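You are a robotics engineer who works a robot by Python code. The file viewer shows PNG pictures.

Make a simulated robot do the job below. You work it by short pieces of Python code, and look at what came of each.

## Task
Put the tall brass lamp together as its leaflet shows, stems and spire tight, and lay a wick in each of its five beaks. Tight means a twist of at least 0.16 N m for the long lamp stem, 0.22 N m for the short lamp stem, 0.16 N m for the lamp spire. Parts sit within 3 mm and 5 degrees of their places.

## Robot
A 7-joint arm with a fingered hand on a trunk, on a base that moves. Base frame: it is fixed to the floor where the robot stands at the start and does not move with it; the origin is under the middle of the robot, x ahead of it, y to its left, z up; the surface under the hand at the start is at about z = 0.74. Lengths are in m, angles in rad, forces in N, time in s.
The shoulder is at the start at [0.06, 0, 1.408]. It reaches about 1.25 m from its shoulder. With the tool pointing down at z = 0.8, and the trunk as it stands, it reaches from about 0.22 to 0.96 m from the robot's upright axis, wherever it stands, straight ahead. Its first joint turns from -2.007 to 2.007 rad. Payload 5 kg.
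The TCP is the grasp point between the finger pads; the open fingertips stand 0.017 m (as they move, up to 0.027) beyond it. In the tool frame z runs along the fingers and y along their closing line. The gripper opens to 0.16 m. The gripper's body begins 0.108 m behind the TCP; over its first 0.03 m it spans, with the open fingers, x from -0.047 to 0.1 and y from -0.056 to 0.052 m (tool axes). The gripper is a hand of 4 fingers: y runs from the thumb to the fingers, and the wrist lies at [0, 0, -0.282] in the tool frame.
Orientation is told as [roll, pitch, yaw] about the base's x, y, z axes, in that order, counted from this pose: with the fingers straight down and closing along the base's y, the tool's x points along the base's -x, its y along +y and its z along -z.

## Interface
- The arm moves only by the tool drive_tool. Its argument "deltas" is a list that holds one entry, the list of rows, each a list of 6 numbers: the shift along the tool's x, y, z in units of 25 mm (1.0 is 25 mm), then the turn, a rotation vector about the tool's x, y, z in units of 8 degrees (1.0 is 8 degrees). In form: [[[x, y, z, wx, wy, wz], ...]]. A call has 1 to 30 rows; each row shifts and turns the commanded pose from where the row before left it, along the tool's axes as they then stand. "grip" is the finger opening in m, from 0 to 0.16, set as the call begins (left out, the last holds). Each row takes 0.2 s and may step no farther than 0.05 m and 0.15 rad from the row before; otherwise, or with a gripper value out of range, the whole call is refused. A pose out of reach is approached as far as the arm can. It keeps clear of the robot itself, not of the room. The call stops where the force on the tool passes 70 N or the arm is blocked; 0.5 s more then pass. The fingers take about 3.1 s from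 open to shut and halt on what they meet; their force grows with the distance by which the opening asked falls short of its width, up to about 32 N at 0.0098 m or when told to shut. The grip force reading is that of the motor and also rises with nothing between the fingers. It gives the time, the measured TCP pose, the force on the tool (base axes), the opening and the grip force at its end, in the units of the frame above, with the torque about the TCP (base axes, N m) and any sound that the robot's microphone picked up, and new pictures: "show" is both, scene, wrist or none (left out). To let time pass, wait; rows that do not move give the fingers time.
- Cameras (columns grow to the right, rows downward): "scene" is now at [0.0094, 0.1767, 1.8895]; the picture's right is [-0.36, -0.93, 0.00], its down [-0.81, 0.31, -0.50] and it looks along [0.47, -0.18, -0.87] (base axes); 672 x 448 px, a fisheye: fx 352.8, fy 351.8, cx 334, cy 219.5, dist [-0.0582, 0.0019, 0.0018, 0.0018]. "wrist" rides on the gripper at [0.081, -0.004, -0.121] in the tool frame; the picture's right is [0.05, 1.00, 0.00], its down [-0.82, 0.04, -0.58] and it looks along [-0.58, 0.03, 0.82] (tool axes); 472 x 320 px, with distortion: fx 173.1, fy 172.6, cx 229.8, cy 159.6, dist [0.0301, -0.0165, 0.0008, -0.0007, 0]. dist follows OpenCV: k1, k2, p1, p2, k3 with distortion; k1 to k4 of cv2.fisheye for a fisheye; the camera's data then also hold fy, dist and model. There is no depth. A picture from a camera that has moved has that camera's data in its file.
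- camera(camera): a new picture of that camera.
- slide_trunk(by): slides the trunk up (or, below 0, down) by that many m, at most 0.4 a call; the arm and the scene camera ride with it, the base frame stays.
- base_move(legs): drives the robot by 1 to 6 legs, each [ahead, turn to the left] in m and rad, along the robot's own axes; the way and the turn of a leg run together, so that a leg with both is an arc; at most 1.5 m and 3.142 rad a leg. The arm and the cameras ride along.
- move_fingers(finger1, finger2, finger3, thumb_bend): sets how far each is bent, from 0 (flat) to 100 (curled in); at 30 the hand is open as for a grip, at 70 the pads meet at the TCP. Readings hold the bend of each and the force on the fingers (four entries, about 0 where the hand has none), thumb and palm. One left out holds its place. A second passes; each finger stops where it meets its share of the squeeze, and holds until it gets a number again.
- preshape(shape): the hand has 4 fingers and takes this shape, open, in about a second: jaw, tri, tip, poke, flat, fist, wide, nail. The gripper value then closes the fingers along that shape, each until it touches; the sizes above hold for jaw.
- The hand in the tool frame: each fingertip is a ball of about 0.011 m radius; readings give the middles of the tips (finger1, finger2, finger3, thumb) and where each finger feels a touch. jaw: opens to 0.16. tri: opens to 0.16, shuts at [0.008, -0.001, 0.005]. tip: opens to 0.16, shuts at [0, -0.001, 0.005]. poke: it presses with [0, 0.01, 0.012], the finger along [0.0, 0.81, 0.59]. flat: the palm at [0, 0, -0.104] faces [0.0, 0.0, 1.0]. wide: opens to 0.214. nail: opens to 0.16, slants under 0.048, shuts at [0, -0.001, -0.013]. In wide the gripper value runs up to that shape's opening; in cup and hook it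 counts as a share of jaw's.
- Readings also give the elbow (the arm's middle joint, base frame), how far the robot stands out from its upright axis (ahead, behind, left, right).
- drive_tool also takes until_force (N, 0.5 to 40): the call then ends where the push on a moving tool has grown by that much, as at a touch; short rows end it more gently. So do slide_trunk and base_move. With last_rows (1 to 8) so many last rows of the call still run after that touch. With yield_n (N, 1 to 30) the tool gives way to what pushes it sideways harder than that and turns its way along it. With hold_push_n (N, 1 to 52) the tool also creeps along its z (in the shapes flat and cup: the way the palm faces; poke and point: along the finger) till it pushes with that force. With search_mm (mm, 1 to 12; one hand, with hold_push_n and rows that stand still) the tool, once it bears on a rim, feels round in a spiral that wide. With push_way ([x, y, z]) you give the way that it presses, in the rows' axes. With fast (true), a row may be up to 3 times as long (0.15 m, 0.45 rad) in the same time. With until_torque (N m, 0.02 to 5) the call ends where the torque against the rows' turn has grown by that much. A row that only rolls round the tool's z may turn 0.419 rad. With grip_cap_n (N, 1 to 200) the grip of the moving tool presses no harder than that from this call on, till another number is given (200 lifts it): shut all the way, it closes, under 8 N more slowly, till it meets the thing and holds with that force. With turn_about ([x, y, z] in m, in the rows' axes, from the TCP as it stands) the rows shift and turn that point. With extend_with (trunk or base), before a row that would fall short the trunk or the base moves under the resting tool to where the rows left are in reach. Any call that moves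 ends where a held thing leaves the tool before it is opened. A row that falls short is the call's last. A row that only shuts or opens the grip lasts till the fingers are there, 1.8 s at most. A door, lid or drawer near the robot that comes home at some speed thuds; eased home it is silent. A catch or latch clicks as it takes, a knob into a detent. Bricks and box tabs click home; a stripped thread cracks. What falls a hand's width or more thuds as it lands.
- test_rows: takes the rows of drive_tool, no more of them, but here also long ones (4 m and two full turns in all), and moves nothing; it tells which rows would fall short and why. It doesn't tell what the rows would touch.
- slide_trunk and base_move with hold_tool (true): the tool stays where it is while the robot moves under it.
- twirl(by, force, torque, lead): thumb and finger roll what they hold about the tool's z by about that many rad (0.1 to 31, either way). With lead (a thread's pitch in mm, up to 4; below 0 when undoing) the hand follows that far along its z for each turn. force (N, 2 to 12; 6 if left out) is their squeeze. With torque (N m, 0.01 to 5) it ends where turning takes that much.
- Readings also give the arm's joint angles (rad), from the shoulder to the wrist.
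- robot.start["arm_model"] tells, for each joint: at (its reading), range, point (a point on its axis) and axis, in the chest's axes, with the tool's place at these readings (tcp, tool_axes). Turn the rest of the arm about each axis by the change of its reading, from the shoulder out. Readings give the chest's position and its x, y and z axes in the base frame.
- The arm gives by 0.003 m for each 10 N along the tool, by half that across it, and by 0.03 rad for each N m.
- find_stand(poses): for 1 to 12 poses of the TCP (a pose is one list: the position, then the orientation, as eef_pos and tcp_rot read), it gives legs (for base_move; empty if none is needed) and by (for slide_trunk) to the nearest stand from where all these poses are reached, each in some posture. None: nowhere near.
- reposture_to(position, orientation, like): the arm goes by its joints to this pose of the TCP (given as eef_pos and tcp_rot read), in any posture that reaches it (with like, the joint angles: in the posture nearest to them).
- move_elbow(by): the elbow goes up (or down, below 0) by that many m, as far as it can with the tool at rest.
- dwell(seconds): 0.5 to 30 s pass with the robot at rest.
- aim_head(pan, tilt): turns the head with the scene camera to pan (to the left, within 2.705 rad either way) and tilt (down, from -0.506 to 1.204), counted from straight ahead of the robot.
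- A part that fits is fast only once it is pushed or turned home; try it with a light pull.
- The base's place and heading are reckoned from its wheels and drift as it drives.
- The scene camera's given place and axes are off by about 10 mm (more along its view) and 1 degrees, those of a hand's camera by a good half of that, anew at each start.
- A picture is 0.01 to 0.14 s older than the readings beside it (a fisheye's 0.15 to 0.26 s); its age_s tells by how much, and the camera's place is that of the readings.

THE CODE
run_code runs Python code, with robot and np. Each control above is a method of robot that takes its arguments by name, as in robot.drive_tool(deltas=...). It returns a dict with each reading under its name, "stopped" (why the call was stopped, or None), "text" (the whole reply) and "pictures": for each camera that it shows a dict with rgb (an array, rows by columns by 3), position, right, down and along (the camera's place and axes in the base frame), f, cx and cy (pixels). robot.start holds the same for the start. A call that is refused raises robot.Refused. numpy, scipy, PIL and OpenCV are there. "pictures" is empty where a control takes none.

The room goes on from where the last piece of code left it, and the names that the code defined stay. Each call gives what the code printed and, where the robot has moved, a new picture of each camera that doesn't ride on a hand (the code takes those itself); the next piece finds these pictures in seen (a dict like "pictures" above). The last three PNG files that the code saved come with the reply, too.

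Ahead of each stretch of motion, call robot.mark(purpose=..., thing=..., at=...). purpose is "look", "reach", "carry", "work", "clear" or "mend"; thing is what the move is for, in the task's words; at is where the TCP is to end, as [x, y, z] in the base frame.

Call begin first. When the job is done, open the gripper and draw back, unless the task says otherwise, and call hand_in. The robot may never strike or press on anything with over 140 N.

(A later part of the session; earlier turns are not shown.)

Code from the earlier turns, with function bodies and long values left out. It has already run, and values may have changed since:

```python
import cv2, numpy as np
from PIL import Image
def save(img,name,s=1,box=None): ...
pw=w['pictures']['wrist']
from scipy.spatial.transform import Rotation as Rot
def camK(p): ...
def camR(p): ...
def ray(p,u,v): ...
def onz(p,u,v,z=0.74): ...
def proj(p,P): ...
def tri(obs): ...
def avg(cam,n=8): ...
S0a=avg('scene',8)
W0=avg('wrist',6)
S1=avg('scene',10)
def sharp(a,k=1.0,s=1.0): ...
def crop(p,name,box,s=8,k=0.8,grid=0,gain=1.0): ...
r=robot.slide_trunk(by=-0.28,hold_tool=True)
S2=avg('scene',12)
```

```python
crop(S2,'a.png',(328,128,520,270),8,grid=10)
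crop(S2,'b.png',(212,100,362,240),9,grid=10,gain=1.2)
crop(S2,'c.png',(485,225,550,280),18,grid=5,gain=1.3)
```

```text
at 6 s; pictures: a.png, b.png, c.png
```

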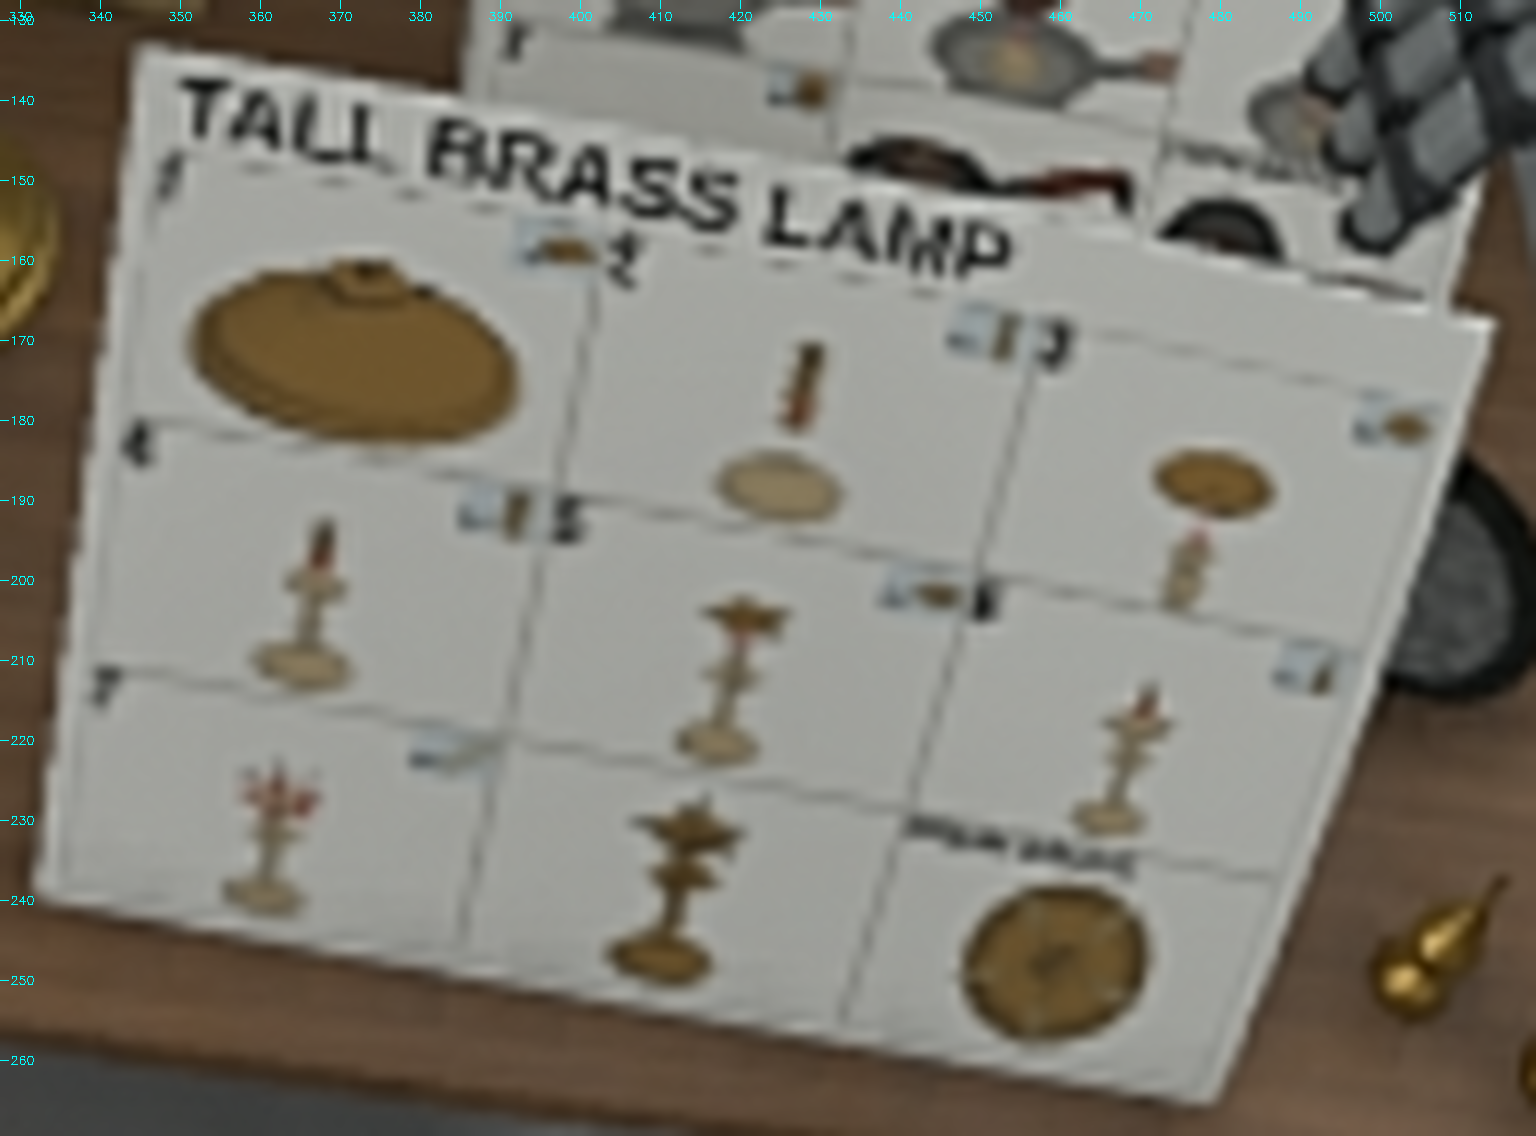

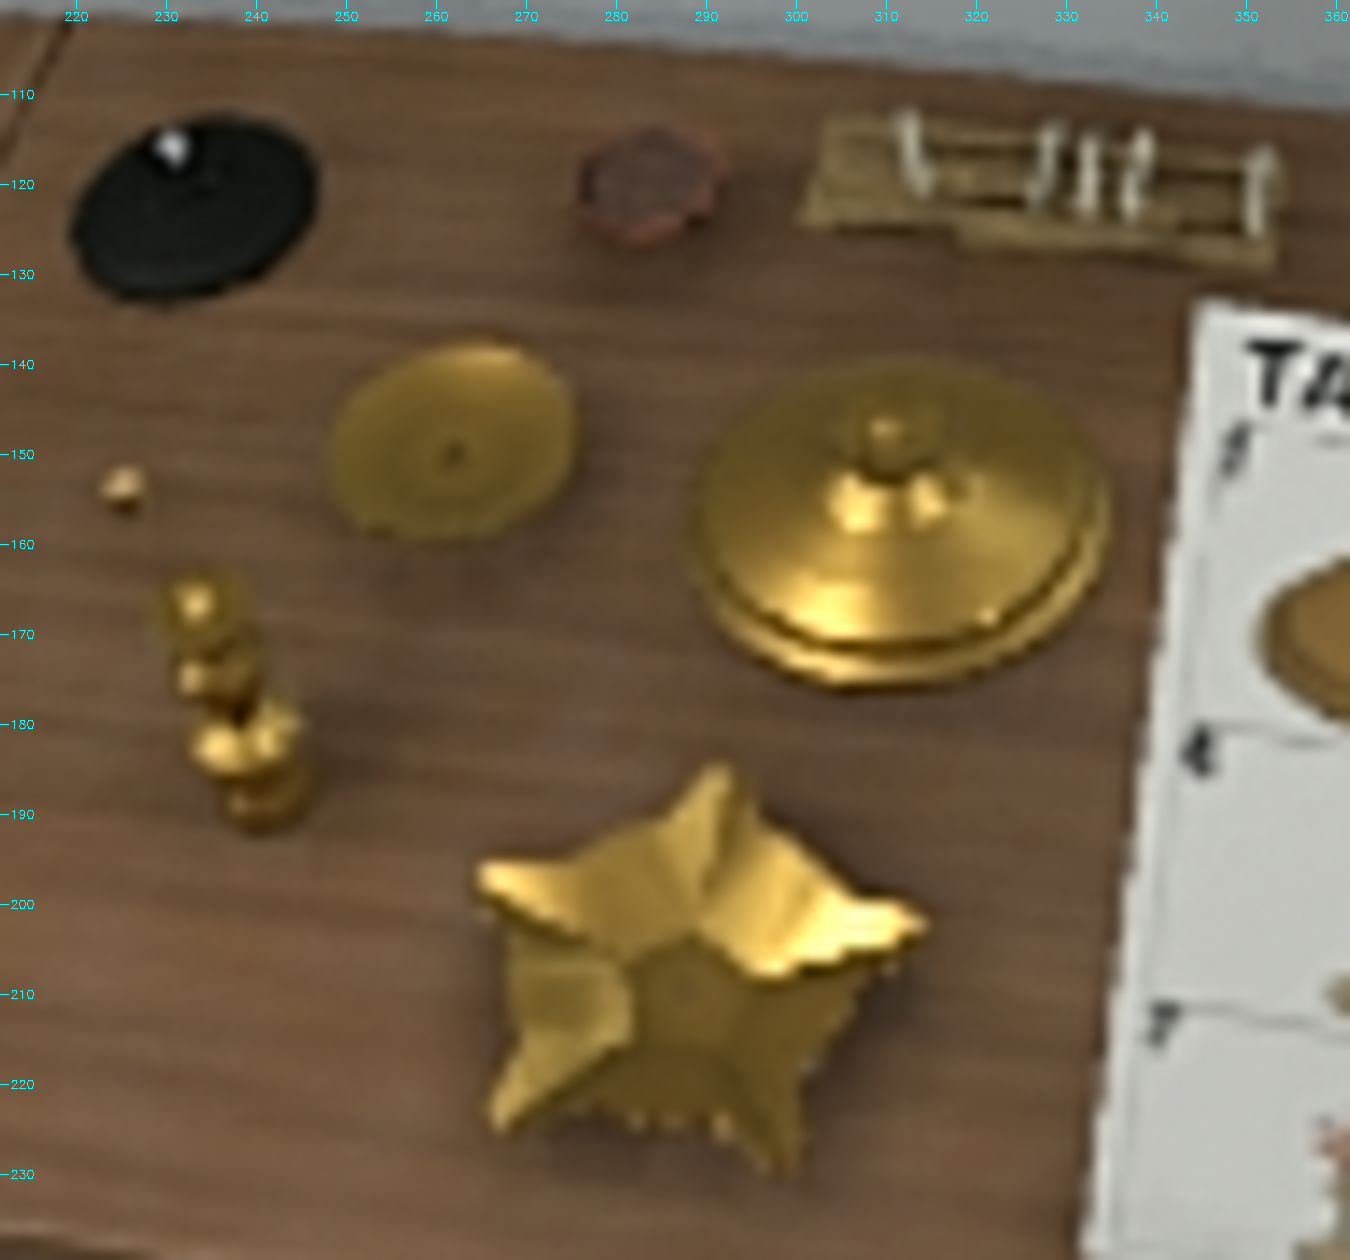

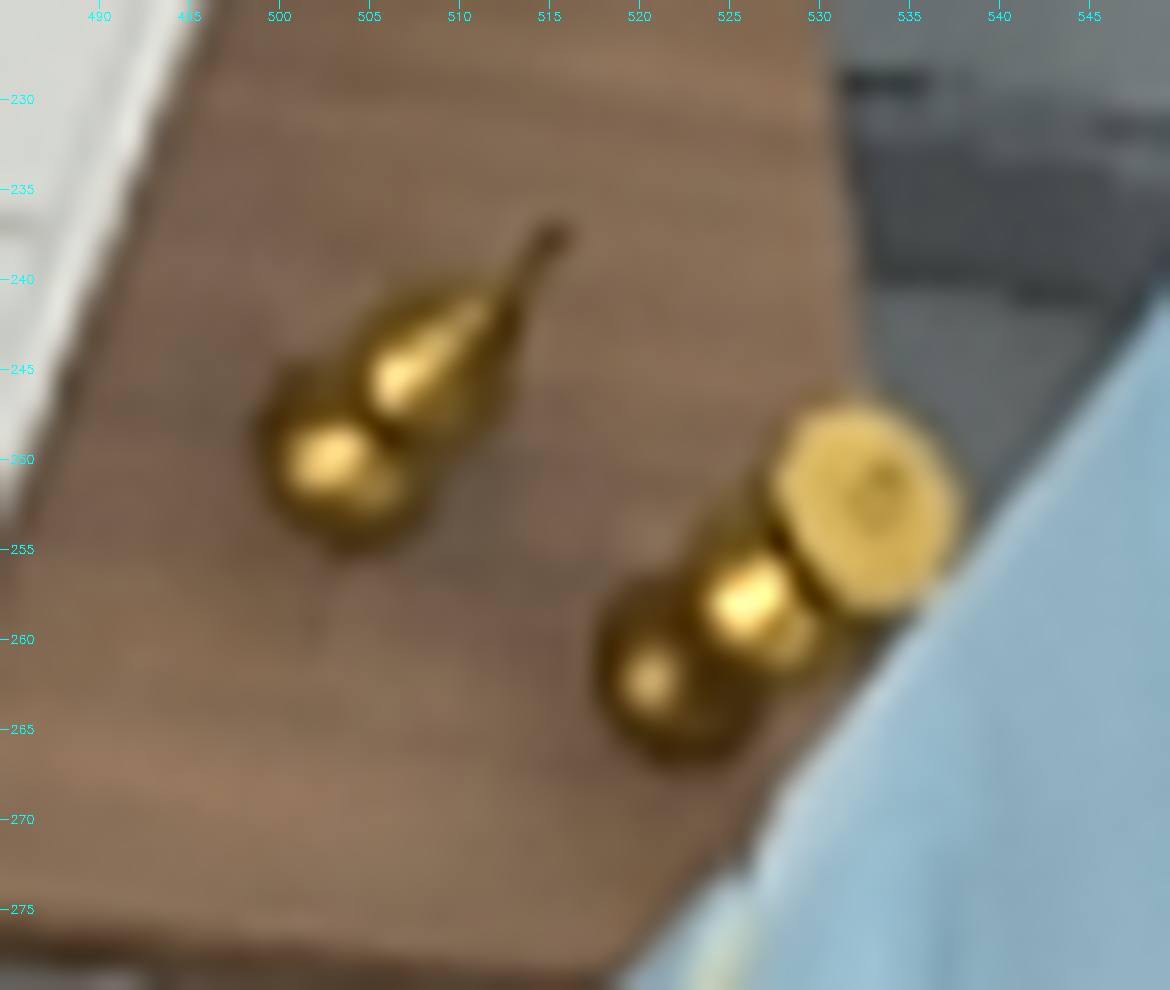

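```python
def height(p,bot,top,z0=0.74):
    B=onz(p,*bot,z0); d=ray(p,*top); o=np.array(p['position'])
    t=((B-o)[:2]@d[:2])/(d[:2]@d[:2]); T=o+t*d; return B,T
print('left',height(S2,(241,186.5),(233.5,167.5)))
print('right',height(S2,(522.3,261.5),(532.7,252.7)))
print('spire',height(S2,(503.5,250),(515,237.5)))
for n,a,b in [('dot',(241.5,198.3),(225.2,153.5)),('platehole',(273,196),(262,150)),('basetop',(313.5,195.7),(309.8,147.3)),('lefttop',(251.3,214.8),(233.3,166.5)),
  ('starhole',(296.3,248.8),(288,209.5)),('beak0',(299,228),(291.5,184.5)),('beak1',(277,238),(264.5,196.5)),('beak2',(317.7,244),(314.5,202)),('righttop',(494.5,284),(532.7,252.7)),('spiretip',(479.5,273),(515,237.5)),
  ('lTL',(341,196.5),(344.2,133)),('lTR',(477.5,221),(514.2,167.5)),('lBL',(331.5,274.5),(331.7,239.5)),('lBR',(450,294),(479.5,265.5)),('w5',(348,168.5),(351.5,120.7)),('w1',(315.3,165.5),(313,116.5)),('w3',(332.3,166),(332.5,119)),
  ('sTL',(386,128.5),(397,66)),('sTR',(497.5,147),(526,93)),('tFL',(192.5,263),(163.5,229)),('tBL',(232,147.5),(219,102))]:
    print(n,*tri([(S1,*a),(S2,*b)]))
def size(p,a,b,z): return np.linalg.norm(onz(p,*a,z)-onz(p,*b,z))
print('base d',size(S2,(288,159),(335,158),0.745),'plate d',size(S2,(248,150),(276,148),0.755),'stem top d',size(S2,(228.5,167),(238.5,167),0.85))
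crop(W0,'a.png',(280,0,472,140),7,grid=10,gain=1.4)
```

```text
left (array([0.5967, 0.5599, 0.74  ]), array([0.5959, 0.5612, 0.8374]))
right (array([ 0.42  , -0.3167,  0.74  ]), array([ 0.4184, -0.3179,  0.8066]))
spire (array([ 0.4544, -0.2529,  0.74  ]), array([ 0.4543, -0.2529,  0.8224]))
dot [0.727  0.6538 0.7396] [0.0012 0.0012]
platehole [0.748  0.5261 0.7411] [0.0009 0.0009]
basetop [0.7416 0.3616 0.7756] [0.0006 0.0006]
lefttop [0.6031 0.5652 0.8326] [0.0002 0.0002]
starhole [0.5416 0.4028 0.7166] [0.0005 0.0005]
beak0 [0.6145 0.4012 0.7441] [0.0003 0.0003]
beak1 [0.568  0.4777 0.7372] [0.0003 0.0003]
beak2 [0.5502 0.3222 0.7573] [0.0009 0.0009]
righttop [ 0.4214 -0.3154  0.807 ] [0.0039 0.0039]
spiretip [ 0.4539 -0.2488  0.8266] [0.0025 0.0025]
lTL [0.6007 0.2471 0.9993] [0.0015 0.0015]
lTR [ 0.5558 -0.1834  1.0003] [0.0027 0.0027]
lBL [0.4512 0.2625 0.7253] [0.0011 0.0011]
lBR [ 0.4032 -0.1657  0.7364] [0.0031 0.0031]
w5 [0.9127 0.2415 0.7411] [0.0018 0.0018]
w1 [0.8984 0.375  0.7627] [0.0016 0.0016]
w3 [0.9355 0.3101 0.7205] [0.0008 0.0008]
sTL [0.8991 0.1141 1.0085] [0.0022 0.0022]
sTR [ 0.8773 -0.31    1.0108] [0.0035 0.0035]
tFL [0.4362 0.8012 0.7088] [0.0003 0.0003]
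tBL [0.995 0.769 0.738] [0.003 0.003]
base d 0.1503976064927913 plate d 0.09432580877186682 stem top d 0.030582364780267948
at 6 s; pictures: a.png
```

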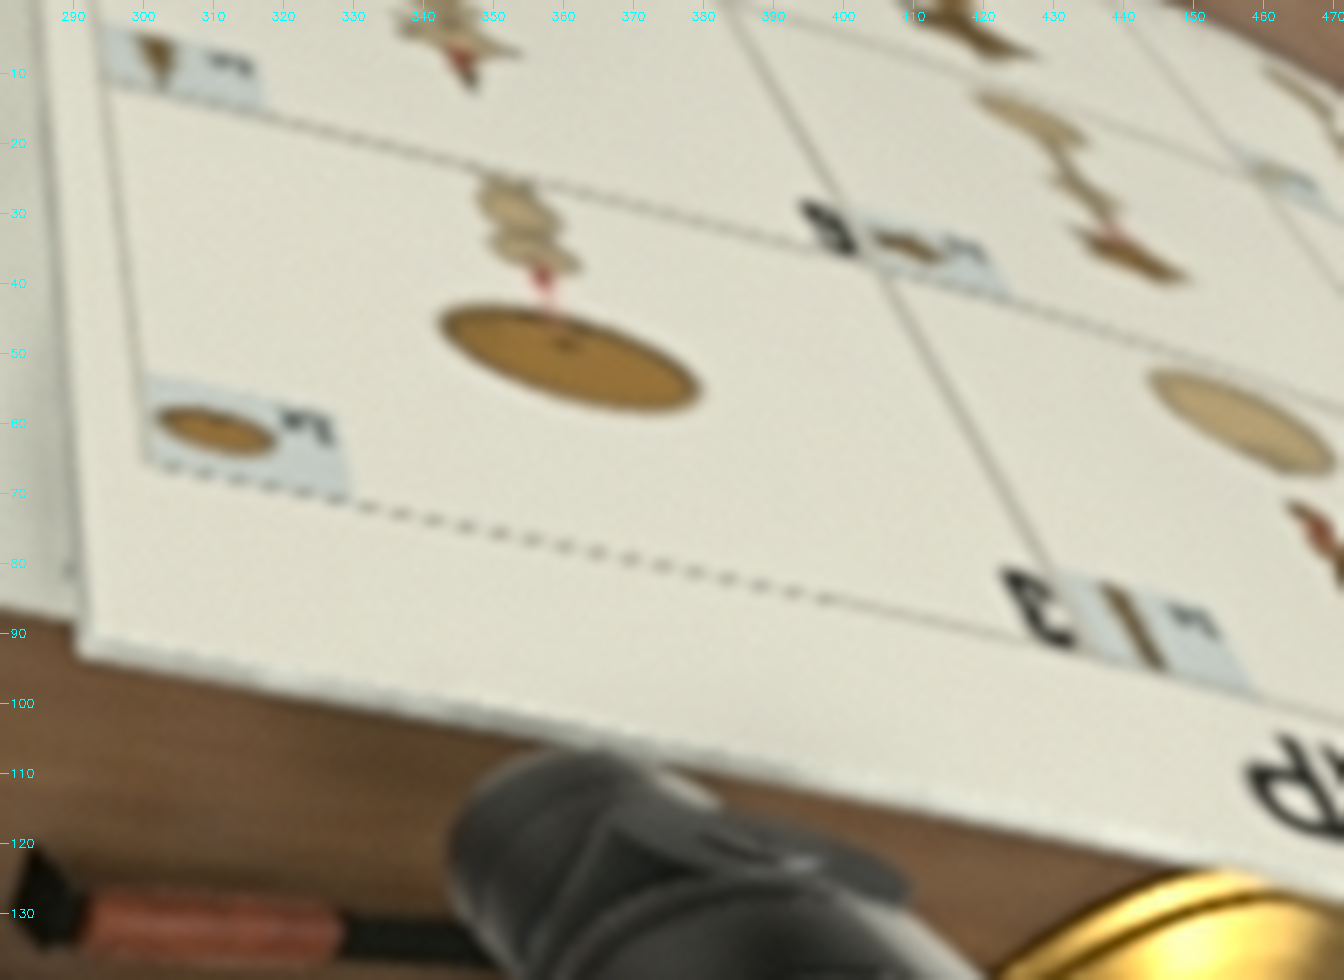

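```python
from scipy.interpolate import PchipInterpolator
from scipy.spatial.transform import Slerp
R0=np.diag([-1.,1,-1])
def Rof(rpy): return Rot.from_euler('xyz',rpy).as_matrix()@R0
def rpyof(R): return Rot.from_matrix(R@R0.T).as_euler('xyz')
ST={'r':r}
def note(r): ST['r']=r; return r
def pose(): return np.array(ST['r']['eef_pos'],float),Rof(ST['r']['tcp_rot'])
def brief(r):
    print('t',r['time_s'],'stop',r['stopped'],'pos',r['eef_pos'],'rot',r['tcp_rot'],'F',r['ft_force'],'T',r['ft_torque'],'w',r['width'],'ff',r['finger_force'],'q',r['joint angles'])
    known=('time_s','eef_pos','tcp_rot','ft_force','ft_torque','width','finger_force','shape','bend','finger forces','fingertips','joint angles','elbow','trunk travel','robot x','stands out','chest ','head pan')
    for l in r['text'].split('\n'):
        if not l.startswith(known): print('   |',l)
def rows_from(Ps,Rs):
    rows=[]
    for i in range(1,len(Ps)):
        d=Rs[i-1].T@(Ps[i]-Ps[i-1])/0.025
        w=Rot.from_matrix(Rs[i-1].T@Rs[i]).as_rotvec()/np.radians(8)
        rows.append([float(x) for x in np.r_[d,w]])
    return rows
def plan(wps,v=0.045,w=0.135,ramp=2,start=None):
    P,R=start if start is not None else pose()
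    Ps=[P];Es=[rpyof(R)]
    for wp in wps:
        Ps.append(np.array(wp[0],float))
        Es.append(np.array(wp[1],float) if len(wp)>1 and wp[1] is not None else Es[-1])
    Ps=np.array(Ps);Es=np.array(Es)
    Es[0,2]+=2*np.pi*np.round((Es[1,2]-Es[0,2])/(2*np.pi))
    seg=np.maximum(np.linalg.norm(np.diff(Ps,axis=0),axis=1)/v,np.linalg.norm(np.diff(Es,axis=0),axis=1)/w)+1e-6
    s=np.r_[0,np.cumsum(seg)]
    f=PchipInterpolator(s,np.c_[Ps,Es]); X=f(np.linspace(0,s[-1],600))
    ds=np.maximum(np.linalg.norm(np.diff(X[:,:3],axis=0),axis=1)/v,np.linalg.norm(np.diff(X[:,3:],axis=0),axis=1)/w)+1e-9
    L=np.r_[0,np.cumsum(ds)]
    n=1
    while True:
        sp=np.minimum(1,np.minimum(np.arange(1,n+1)/(ramp+.5),np.arange(n,0,-1)/(ramp+.5))) if ramp else np.ones(n)
        if sp.sum()>=L[-1]-1e-4: break
        n+=1
    u=np.r_[0,np.cumsum(sp)]/sp.sum()*L[-1]
    Y=np.stack([np.interp(u,L,X[:,k]) for k in range(6)],1)
    Pl=[y[:3] for y in Y];Rl=[Rof(y[3:]) for y in Y]
    return rows_from(Pl,Rl),Y
def go(wps,v=0.045,w=0.135,ramp=2,test=True,**kw):
    rows,Y=plan(wps,v,w,ramp)
    assert len(rows)<=30,len(rows)
    r=note(robot.drive_tool(deltas=[rows],**kw)); brief(r); return r
def test(wps,v=0.045,w=0.135,ramp=2):
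    rows,Y=plan(wps,v,w,ramp); t=robot.test_rows(deltas=[rows]); print(len(rows),t['text']); return Y
WP={}
def wshot(name,n=6):
    q=avg('wrist',n); q['tcp']=pose(); q['tips']=np.array(ST['r']['fingertips']); q['r']=ST['r']; WP[name]=q; return q
W0['tcp']=(np.array([0.5652,-0.2226,1.0298]),Rof([0,0.001,0])); W0['tips']=np.array(robot.start['fingertips']); WP['W0']=W0
wp=[([0.565,-0.185,1.08],[0,0,0]),([0.585,0.05,1.10],[0,0,0]),([0.61,0.30,1.085],[0,0,0]),([0.62,0.42,1.04],[0,0,0])]
Y=test(wp); print(Y[:,:3])
```

```text
17 every row is in reach
fingertips at the last pose, as now bent (base frame): [[0.589, 0.51, 1.035], [0.619, 0.51, 1.034], [0.649, 0.51, 1.034], [0.619, 0.328, 1.037]]
[[ 0.5675 -0.2214  1.0308]
 [ 0.5665 -0.2132  1.0464]
 [ 0.5651 -0.1933  1.0754]
 [ 0.5661 -0.1511  1.0869]
 [ 0.5694 -0.1073  1.0926]
 [ 0.5735 -0.0635  1.0963]
 [ 0.578  -0.0196  1.0986]
 [ 0.5825  0.0244  1.0998]
 [ 0.5867  0.0684  1.0999]
 [ 0.5911  0.1124  1.099 ]
 [ 0.5956  0.1563  1.0971]
 [ 0.6002  0.2002  1.0943]
 [ 0.6047  0.2441  1.0908]
 [ 0.6089  0.2879  1.0864]
 [ 0.6127  0.3311  1.0785]
 [ 0.6162  0.3723  1.0629]
 [ 0.6188  0.4042  1.0478]
 [ 0.62    0.42    1.04  ]]
at 6 s; pictures: scene
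```

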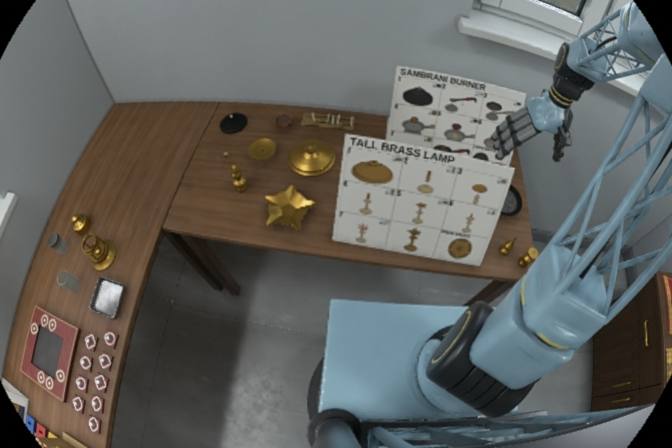

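```python
S2['tcp']=pose(); S2['tips']=np.array(ST['r']['fingertips'])
robot.mark(purpose='reach',thing='long lamp stem',at=[0.597,0.56,0.81])
wp=[([0.565,-0.185,1.08],[0,0,0]),([0.585,0.05,1.10],[0,0,0]),([0.605,0.30,1.08],[0,0,0]),([0.605,0.45,1.0],[0,0,0])]
r=go(wp)
r=note(robot.preshape(shape='tip')); print(r['text'])
A=wshot('A')
save(A['rgb'],'a.png',3)
```

```text
t 10.0 stop None pos [0.604, 0.4502, 1.0022] rot [-0.002, 0.001, 0.0] F [0.5, 0.1, -0.5] T [0.0, 0.0, -0.02] w 0.1599 ff 0.0 q [-0.389, 0.62, 0.429, 1.627, -0.298, 0.963, -0.649]
   | joints allow a turn about the tool's z of: [4.712, -2.793]
time_s: 10.9
eef_pos: [0.6042, 0.45, 1.0022]
tcp_rot: [0.0, 0.001, 0.0]
ft_force: [0.6, -0.4, -0.5]
ft_torque: [-0.02, 0.0, 0.01]
width: 0.1599
finger_force: 0.0
shape: tip
bend: [3.0, 30.0, 3.0, 26.0]
finger forces: [0.1, 0.0, 0.0, 0.0, 0.0, 0.0]
fingertips: [[0.0302, 0.1222, -0.0118], [0.0004, 0.0902, 0.006], [-0.0298, 0.1221, -0.0121], [0.0001, -0.0931, 0.0038]]
joint angles: [-0.387, 0.618, 0.429, 1.627, -0.298, 0.962, -0.651]
elbow: [0.3511, 0.1372, 1.5151]
trunk travel left (down, up): [-0.483, 0.507]
robot x, y, heading: [0.004, 0.001, -0.002]
stands out: [0.67, 0.31, 0.587, 0.35]
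chest position: [0.0003, 0.0011, 1.1315]
chest axes: [[1.0, 0.0, -0.0001], [0.0, 1.0, -0.0002], [0.0001, 0.0002, 1.0]]
head pan, tilt: [0.101, 1.052]
at 11 s; pictures: scene, a.png
```

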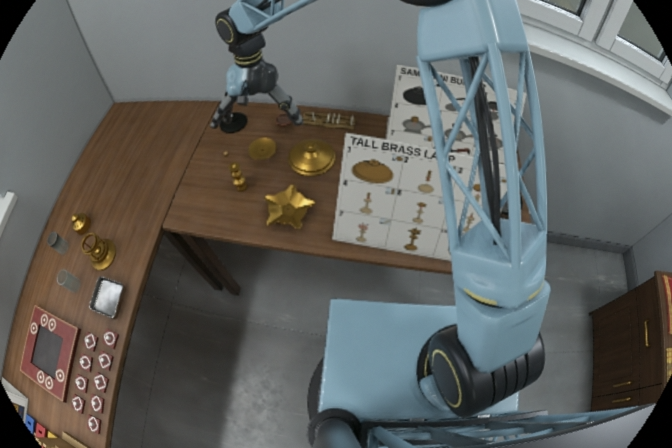

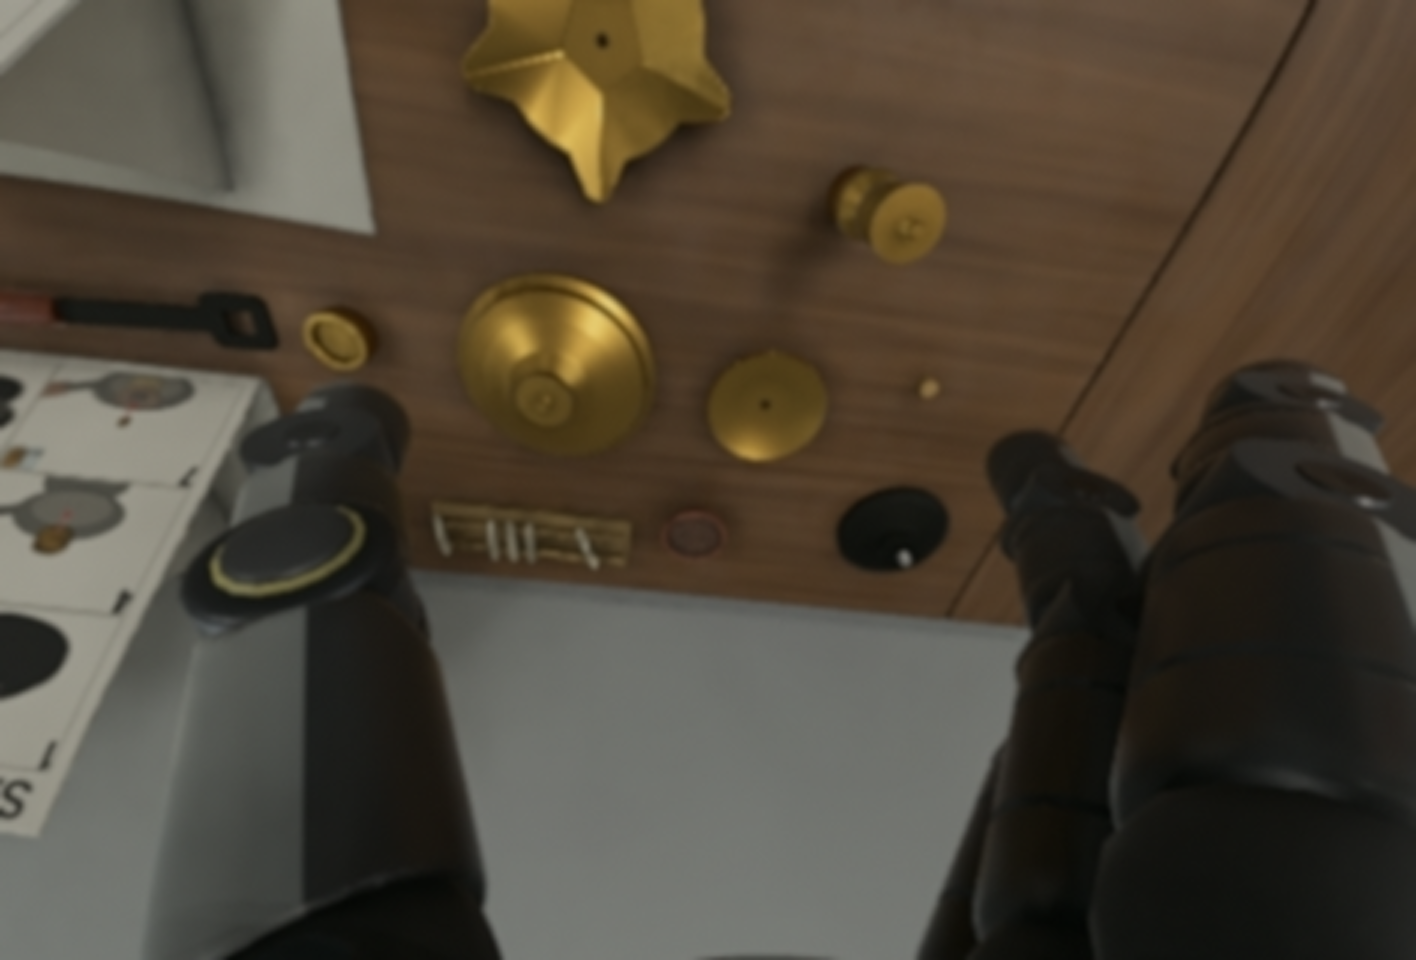

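```python
SA=avg('scene',10); SA['tcp']=pose(); SA['tips']=np.array(ST['r']['fingertips'])
crop(A,'a.png',(225,40,330,165),10,grid=5,gain=1.3)
crop(A,'b.png',(135,0,255,200),7,grid=5,gain=1.3)
crop(SA,'c.png',(200,40,320,200),8,grid=5,gain=1.3)
for n,uv,z in [('stemtop',(302.3,73.5),0.838),('basetop',(181.5,133),0.776),('plate',(254.8,134.5),0.742),('star',(200.3,13.2),0.742),('dot',(309.5,129),0.745)]:
    print(n,onz(A,*uv,z))
```

```text
stemtop [0.5606 0.5574 0.838 ]
basetop [0.7    0.3497 0.776 ]
plate [0.7122 0.5186 0.742 ]
star [0.4921 0.3966 0.742 ]
dot [0.6899 0.6454 0.745 ]
at 11 s; pictures: a.png, b.png, c.png
```

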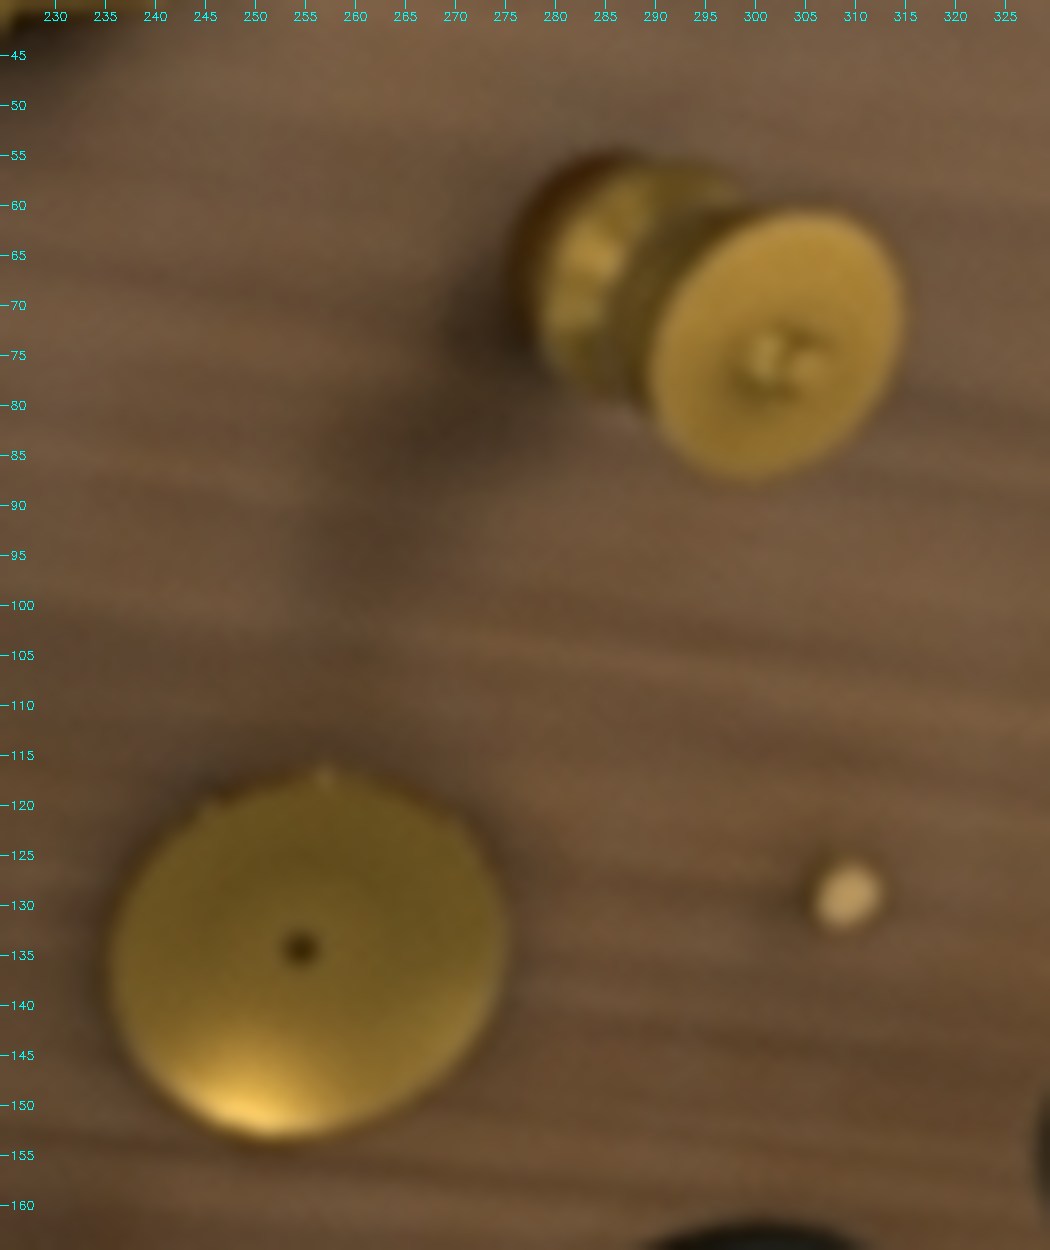

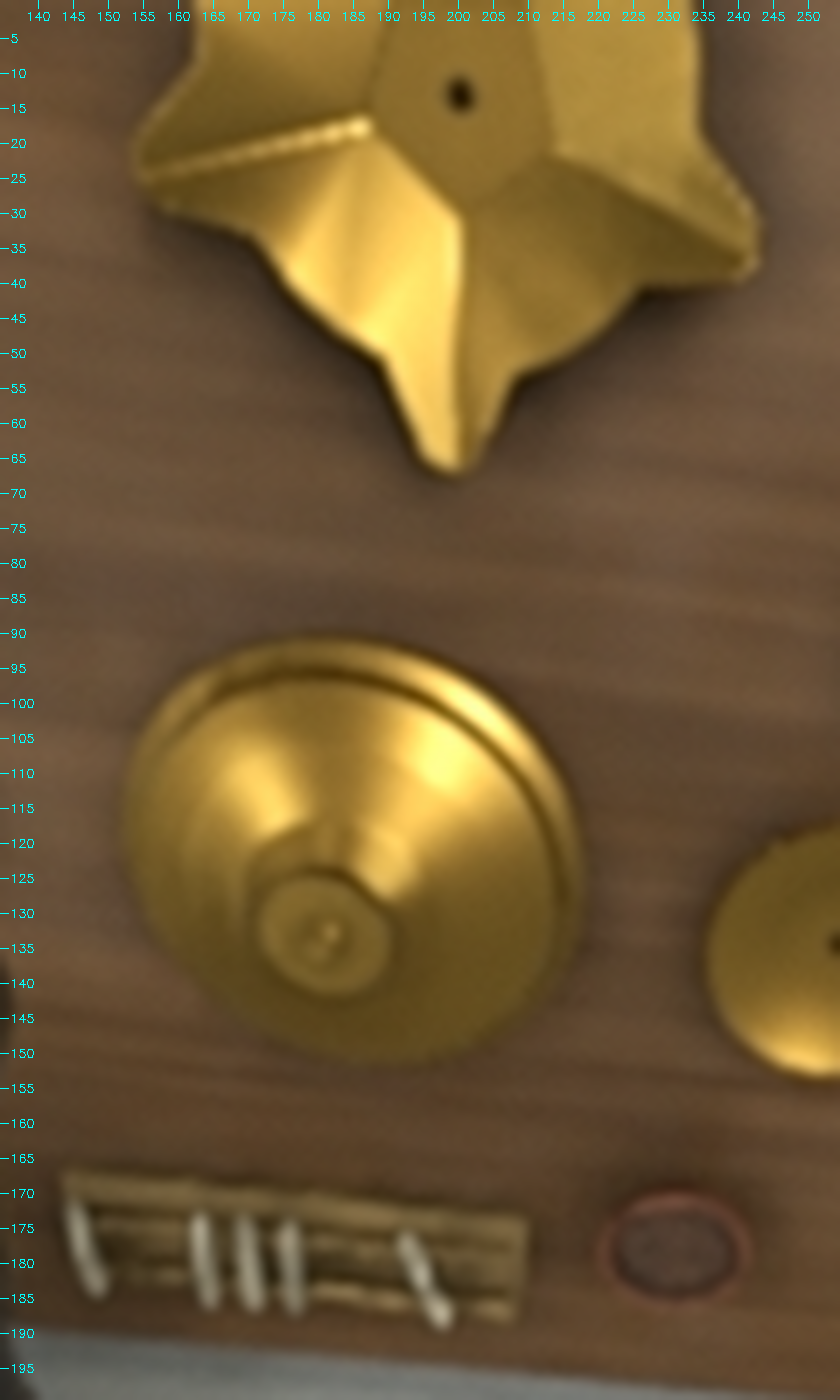

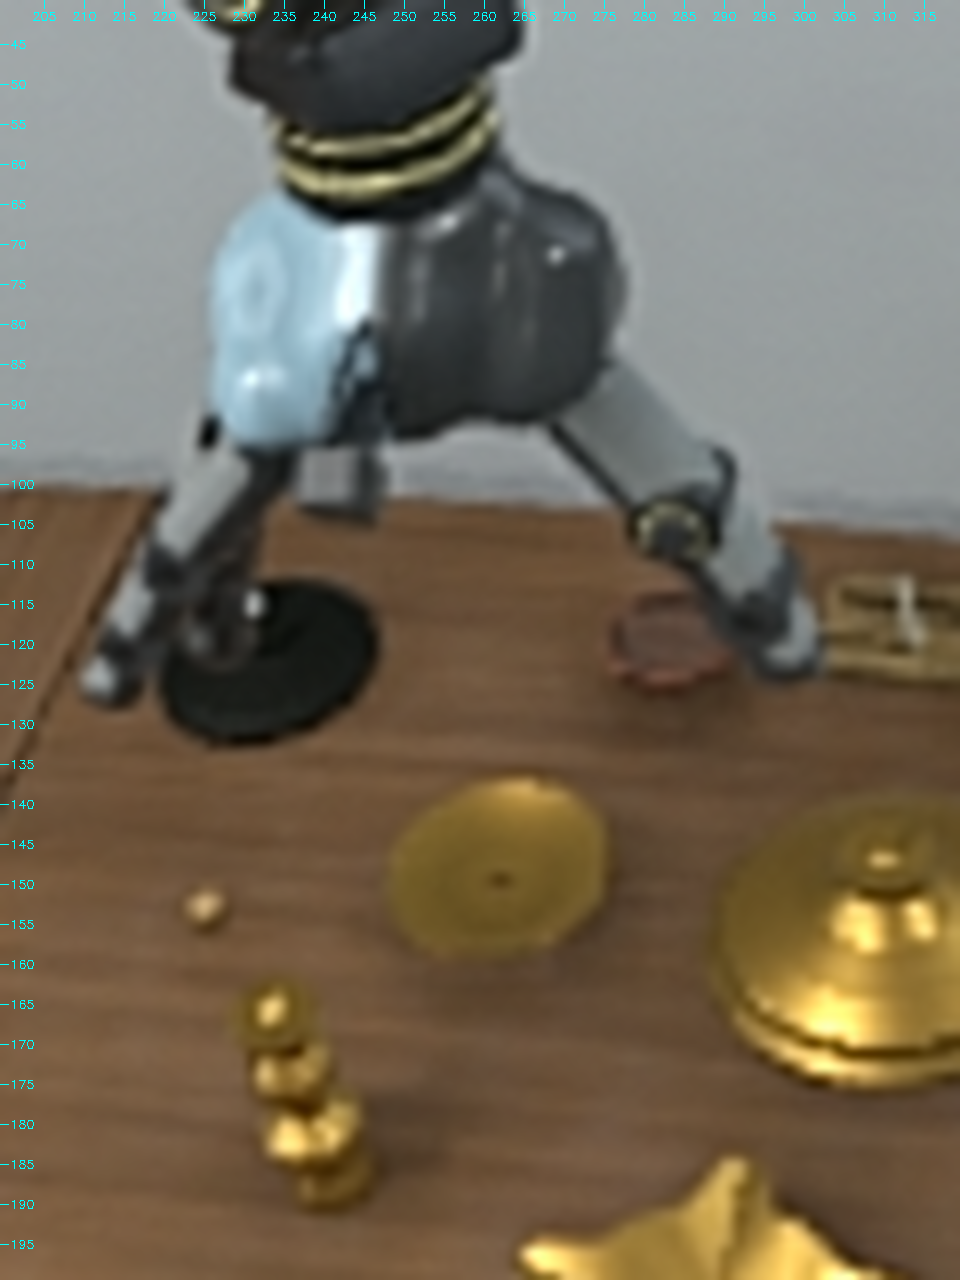

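```python
from scipy.optimize import least_squares
from scipy.ndimage import map_coordinates, gaussian_filter
CAL={'s':np.zeros(6),'w':np.zeros(6)}
def cal(p,c=None):
    if c is None: c=CAL['s' if p['model']=='fisheye' else 'w']
    R=camR(p); U,_,Vt=np.linalg.svd(R); R=U@Vt
    q=dict(p); q['position']=np.array(p['position'])+R.T@c[:3]
    R2=Rot.from_rotvec(c[3:]).as_matrix().T@R
    q['right'],q['down'],q['along']=R2; return q
def blob(p,u,v,rad=4,sign=-1):
    g=p['f32'].mean(2)
    for it in range(4):
        yy,xx=np.mgrid[int(round(v))-rad-3:int(round(v))+rad+4,int(round(u))-rad-3:int(round(u))+rad+4]
        d=np.hypot(xx-u,yy-v); a=g[np.clip(yy,0,g.shape[0]-1),np.clip(xx,0,g.shape[1]-1)]
        bg=np.median(a[(d>rad)&(d<rad+2)]); w=np.clip(sign*(a-bg),0,None)*(d<=rad); w=np.clip(w-0.3*w.max(),0,None)
        u,v=(w*xx).sum()/w.sum(),(w*yy).sum()/w.sum()
    return np.array([u,v])
PICS={'S0':S0a,'S1':S1,'S2':S2,'SA':SA,'W0':W0,'A':A}
OBS=[]
def ob(pic,name,u,v,s=0.5,rad=None,sign=-1):
    if rad: u,v=blob(PICS[pic],u,v,rad,sign)
    OBS[:]=[o for o in OBS if not(o[0]==pic and o[1]==name)]; OBS.append((pic,name,float(u),float(v),s))
ob('S0','dot',159,254.3,.4,3,1);ob('S1','dot',241.5,198.3,.4,3,1);ob('S2','dot',225.2,153.5,.4,3,1);ob('SA','dot',224.7,153,.4,3,1);ob('A','dot',309.3,129,.4,5,1)
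ob('S0','phole',185.3,239.5,.6,2);ob('S1','phole',273,196,.6,2);ob('S2','phole',262,150,.5,2);ob('SA','phole',261.8,149.5,.5,2);ob('A','phole',254.5,134.4,.3,4)
ob('S1','shole',296.3,248.8,.8);ob('S2','shole',288,209.5,.8);ob('A','shole',200.3,13.2,.3,4)
ob('S0','knob',149,220,.5,2,1);ob('S1','knob',245.2,163,.5,2,1);ob('S2','knob',230.5,116,.5,2,1);ob('A','knob',301.3,185.3,.6,3,1)
ob('S1','bstud',313.5,195.7,.6,2,1);ob('S2','bstud',309.8,147.3,.6,2,1);ob('SA','bstud',309.7,147,.6,2,1);ob('A','bstud',181.5,133,.8)
ob('S1','lstud',251.3,214.8,.6,2,1);ob('S2','lstud',233.3,166.5,.6,2,1);ob('SA','lstud',233.3,165.8,.6,2,1);ob('A','lstud',304.5,76.3,.8)
for n,a,b,c in [('w1',(315.3,165.5),(313,116.5),(195.2,182.3)),('w2',(327.8,166.5),(327.5,118),(176.1,180.5)),('w3',(332.3,166.3),(332.5,119),(170,180)),('w4',(336.5,167.2),(337.8,119),(163.7,179.6)),('w5',(348,168.5),(351.5,120.7),(146.7,178))]:
    ob('S1',n+'m',*a,.8);ob('S2',n+'m',*b,.8);ob('A',n+'m',*c,.8)
ob('S0','lTR',381.8,183.5,.7);ob('S1','lTR',477.5,221,.7);ob('S2','lTR',514.2,167.5,.7);ob('W0','lTR',291,92.5,1.)
ob('S0','lTL',245.5,213.5,.7);ob('S1','lTL',341,196.5,.7);ob('S2','lTL',344.2,133,.7)
ob('S0','sTR',375,107.5,.8);ob('S1','sTR',497.5,147,.8);ob('S2','sTR',526,93,1.);ob('W0','sTR',175,269.5,.8)
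ob('S0','sTL',262.5,132,.8);ob('S1','sTL',386,128.5,.8);ob('S2','sTL',397,66,1.);ob('A','sTL',12.5,278,1.5)
ZP={'dot':(0.006,0.003),'phole':(0.002,0.002),'shole':(0.002,0.002)}
TIPS=[]
CIRC=[]
LM={}
ZT=[0.74,0.004]
def solve(verbose=True):
    names=sorted({o[1] for o in OBS})
    X0=[]
    for n in names:
        if n in LM: X0.append(LM[n]); continue
        oo=[(cal(PICS[o[0]]),o[2],o[3]) for o in OBS if o[1]==n]
        X0.append(tri(oo)[0] if len(oo)>1 else onz(*oo[0]))
    cn=sorted({c[1] for c in CIRC})
    x0=np.r_[CAL['s'],CAL['w'],CAL.get('zt',0.74),np.ravel(X0),np.ravel([LM[n] for n in cn])]
    def res(x,det=False):
        cs,cw,zt=x[:6],x[6:12],x[12]; X=x[13:13+3*len(names)].reshape(-1,3); C=x[13+3*len(names):].reshape(-1,4)
        P={k:cal(p,cs if p['model']=='fisheye' else cw) for k,p in PICS.items()}
        out=[cs/np.array([.01,.01,.015,.017,.017,.017]),cw/np.array([.006,.006,.008,.01,.01,.01]),[(zt-ZT[0])/ZT[1]]]
        for pic,n,u,v,s in OBS:
            e=proj(P[pic],X[names.index(n)])[0]-(u,v); out.append(e/s)
            if det and np.abs(e).max()>1.5*s: print('  res',pic,n,e.round(2))
        for n,(h,s) in ZP.items():
            if n in names: out.append([(X[names.index(n)][2]-zt-h)/s])
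            if n in cn: out.append([(C[cn.index(n)][2]-zt-h)/s])
        for pic,Pw,u,v,s in TIPS:
            e=proj(P[pic],Pw)[0]-(u,v); out.append(e/s)
            if det: print('  tip',pic,e.round(2))
        for pic,n,N,s in CIRC:
            c=C[cn.index(n)]; p=P[pic]; D=N@camR(p); o=p['position']; t=(c[2]-o[2])/D[:,2]; Q=o+D*t[:,None]
            e=(np.hypot(Q[:,0]-c[0],Q[:,1]-c[1])-c[3])/np.linalg.norm(c[:3]-o)*p['f']; out.append(e/s/np.sqrt(max(1,len(e)/6)))
            if det: print('  circ',pic,n,len(e),'rms',np.sqrt((e**2).mean()).round(2))
        for n,k,val,s in FIX:
            out.append([((X[names.index(n)] if n in names else C[cn.index(n)])[k]-val)/s])
        return np.concatenate(out)
    sol=least_squares(res,x0,loss='soft_l1',f_scale=2.,x_scale=0.01)
    x=sol.x; sd=np.sqrt(np.diag(np.linalg.pinv(sol.jac.T@sol.jac)))
    CAL['s'],CAL['w'],CAL['zt']=x[:6],x[6:12],x[12]
    if verbose: res(x,True)
    print('scene',x[:6],'+-',sd[:6]);print('wrist',x[6:12],'+-',sd[6:12]);print('zt',x[12].round(4),sd[12].round(4),'cost',round(sol.cost,1))
    for i,n in enumerate(names):
        LM[n]=x[13+3*i:16+3*i].copy()
        if verbose: print(n,LM[n],sd[13+3*i:16+3*i])
    for i,n in enumerate(cn):
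        k=13+3*len(names)+4*i; LM[n]=x[k:k+4].copy(); print(n,LM[n],sd[k:k+4])
FIX=[]
def tipw(p,i): P,R=p['tcp']; return P+R@p['tips'][i]
for i in range(4): print(i,proj(SA,tipw(SA,i)),proj(S2,tipw(S2,i)),proj(A,tipw(A,i)))
solve()
for i in range(4): print(i,proj(cal(SA),tipw(SA,i)),proj(cal(S2),tipw(S2,i)),proj(cal(A),tipw(A,i)))
```

```text
0 [[212.0571 131.3051]] [[500.2923 163.8187]] [[402.4894 137.6787]]
1 [[228.5781 127.8315]] [[497.914  154.5023]] [[329.7159 156.3842]]
2 [[219.2957 114.8187]] [[496.0021 145.2521]] [[361.4353 196.6992]]
3 [[298.599  129.4069]] [[556.6665 164.1889]] [[117.5213 149.0123]]
scene [-0.0085  0.0089 -0.0006 -0.0163  0.0116  0.0027] +- [0.004  0.0045 0.0047 0.0035 0.0038 0.0035]
wrist [-0.0066 -0.0006  0.0067 -0.0014  0.0018 -0.0131] +- [0.0041 0.0035 0.0039 0.0074 0.0064 0.0044]
zt 0.7421 0.0037 cost 12.4
bstud [0.695  0.349  0.7914] [0.0043 0.004  0.0058]
dot [0.6878 0.6332 0.7491] [0.004  0.0051 0.0045]
knob [0.8383 0.6503 0.7764] [0.0088 0.0072 0.0107]
lTL [0.5742 0.2412 0.995 ] [0.0085 0.0036 0.0115]
lTR [ 0.5227 -0.1808  1.0044] [0.0027 0.0036 0.0055]
lstud [0.565  0.5481 0.8453] [0.0031 0.0045 0.0054]
phole [0.7113 0.5104 0.7443] [0.004  0.0044 0.0041]
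sTL [0.8673 0.1077 1.0025] [0.0049 0.0045 0.0053]
sTR [ 0.8427 -0.3095  1.0053] [0.0065 0.0043 0.0058]
shole [0.4976 0.3886 0.744 ] [0.0031 0.0035 0.004 ]
w1m [0.8626 0.3631 0.7589] [0.0083 0.0047 0.0094]
w2m [0.8571 0.3122 0.7622] [0.0071 0.0047 0.0081]
w3m [0.8596 0.2947 0.7587] [0.007  0.0047 0.0079]
w4m [0.8591 0.2774 0.7589] [0.0067 0.0047 0.0076]
w5m [0.8583 0.2308 0.7567] [0.0062 0.0048 0.0071]
0 [[211.2487 122.5724]] [[499.0232 154.8109]] [[421.5806 139.6601]]
1 [[227.7205 119.1235]] [[496.5755 145.6428]] [[341.7965 158.1558]]
2 [[218.3813 106.2527]] [[494.5982 136.5405]] [[373.9362 200.6371]]
3 [[297.9302 120.3547]] [[554.8491 155.8361]] [[120.1458 147.5362]]
at 11 s; pictures: none, as the robot has not moved
```

```python
TIPS=[('SA',tipw(SA,0),212.5,123.5,1.2),('SA',tipw(SA,3),298.3,120,1.2),('SA',tipw(SA,1),226.5,118.5,1.5),('A',tipw(A,1),343,157,3.),('A',tipw(A,3),119.5,145,3.)]
solve(False); print(LM['lstud'],LM['bstud'])
def sshot(name,n=8):
    q=avg('scene',n); q['tcp']=pose(); q['tips']=np.array(ST['r']['fingertips']); PICS[name]=q; return q
robot.mark(purpose='reach',thing='long lamp stem',at=[0.565,0.548,0.81])
r=go([([0.572,0.535,0.94],[0,0,0.9]),([0.565,0.548,0.895],[0,0,1.2])],grip=0.075)
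print(r['fingertips'])
B=wshot('B'); PICS['B']=B; SB=sshot('SB')
save(B['rgb'],'a.png',3)
crop(SB,'b.png',(180,70,340,230),7,grid=5,gain=1.3)
```

```text
scene [-0.0085  0.0085 -0.0005 -0.0163  0.0111  0.0023] +- [0.0035 0.0035 0.0028 0.0034 0.0032 0.0024]
wrist [-0.0068  0.0005  0.0073 -0.0001  0.0034 -0.0133] +- [0.002  0.0019 0.0021 0.0062 0.0059 0.0039]
zt 0.7419 0.0028 cost 13.9
[0.5659 0.5488 0.8447] [0.6957 0.3495 0.7913]
t 13.6 stop None pos [0.5643, 0.5479, 0.8933] rot [0.005, -0.003, 1.2] F [0.0, 0.1, -0.4] T [0.01, 0.01, 0.02] w 0.0749 ff 0.0 q [-0.403, 0.873, 0.654, 1.553, -0.616, 0.929, -1.511]
   | joints allow a turn about the tool's z of: [5.585, -1.745]
[[0.0298, 0.1201, -0.0097], [0.0005, 0.0483, 0.0063], [-0.0298, 0.1201, -0.0096], [0.0008, -0.0497, 0.0052]]
at 14 s; pictures: scene, a.png, b.png
```

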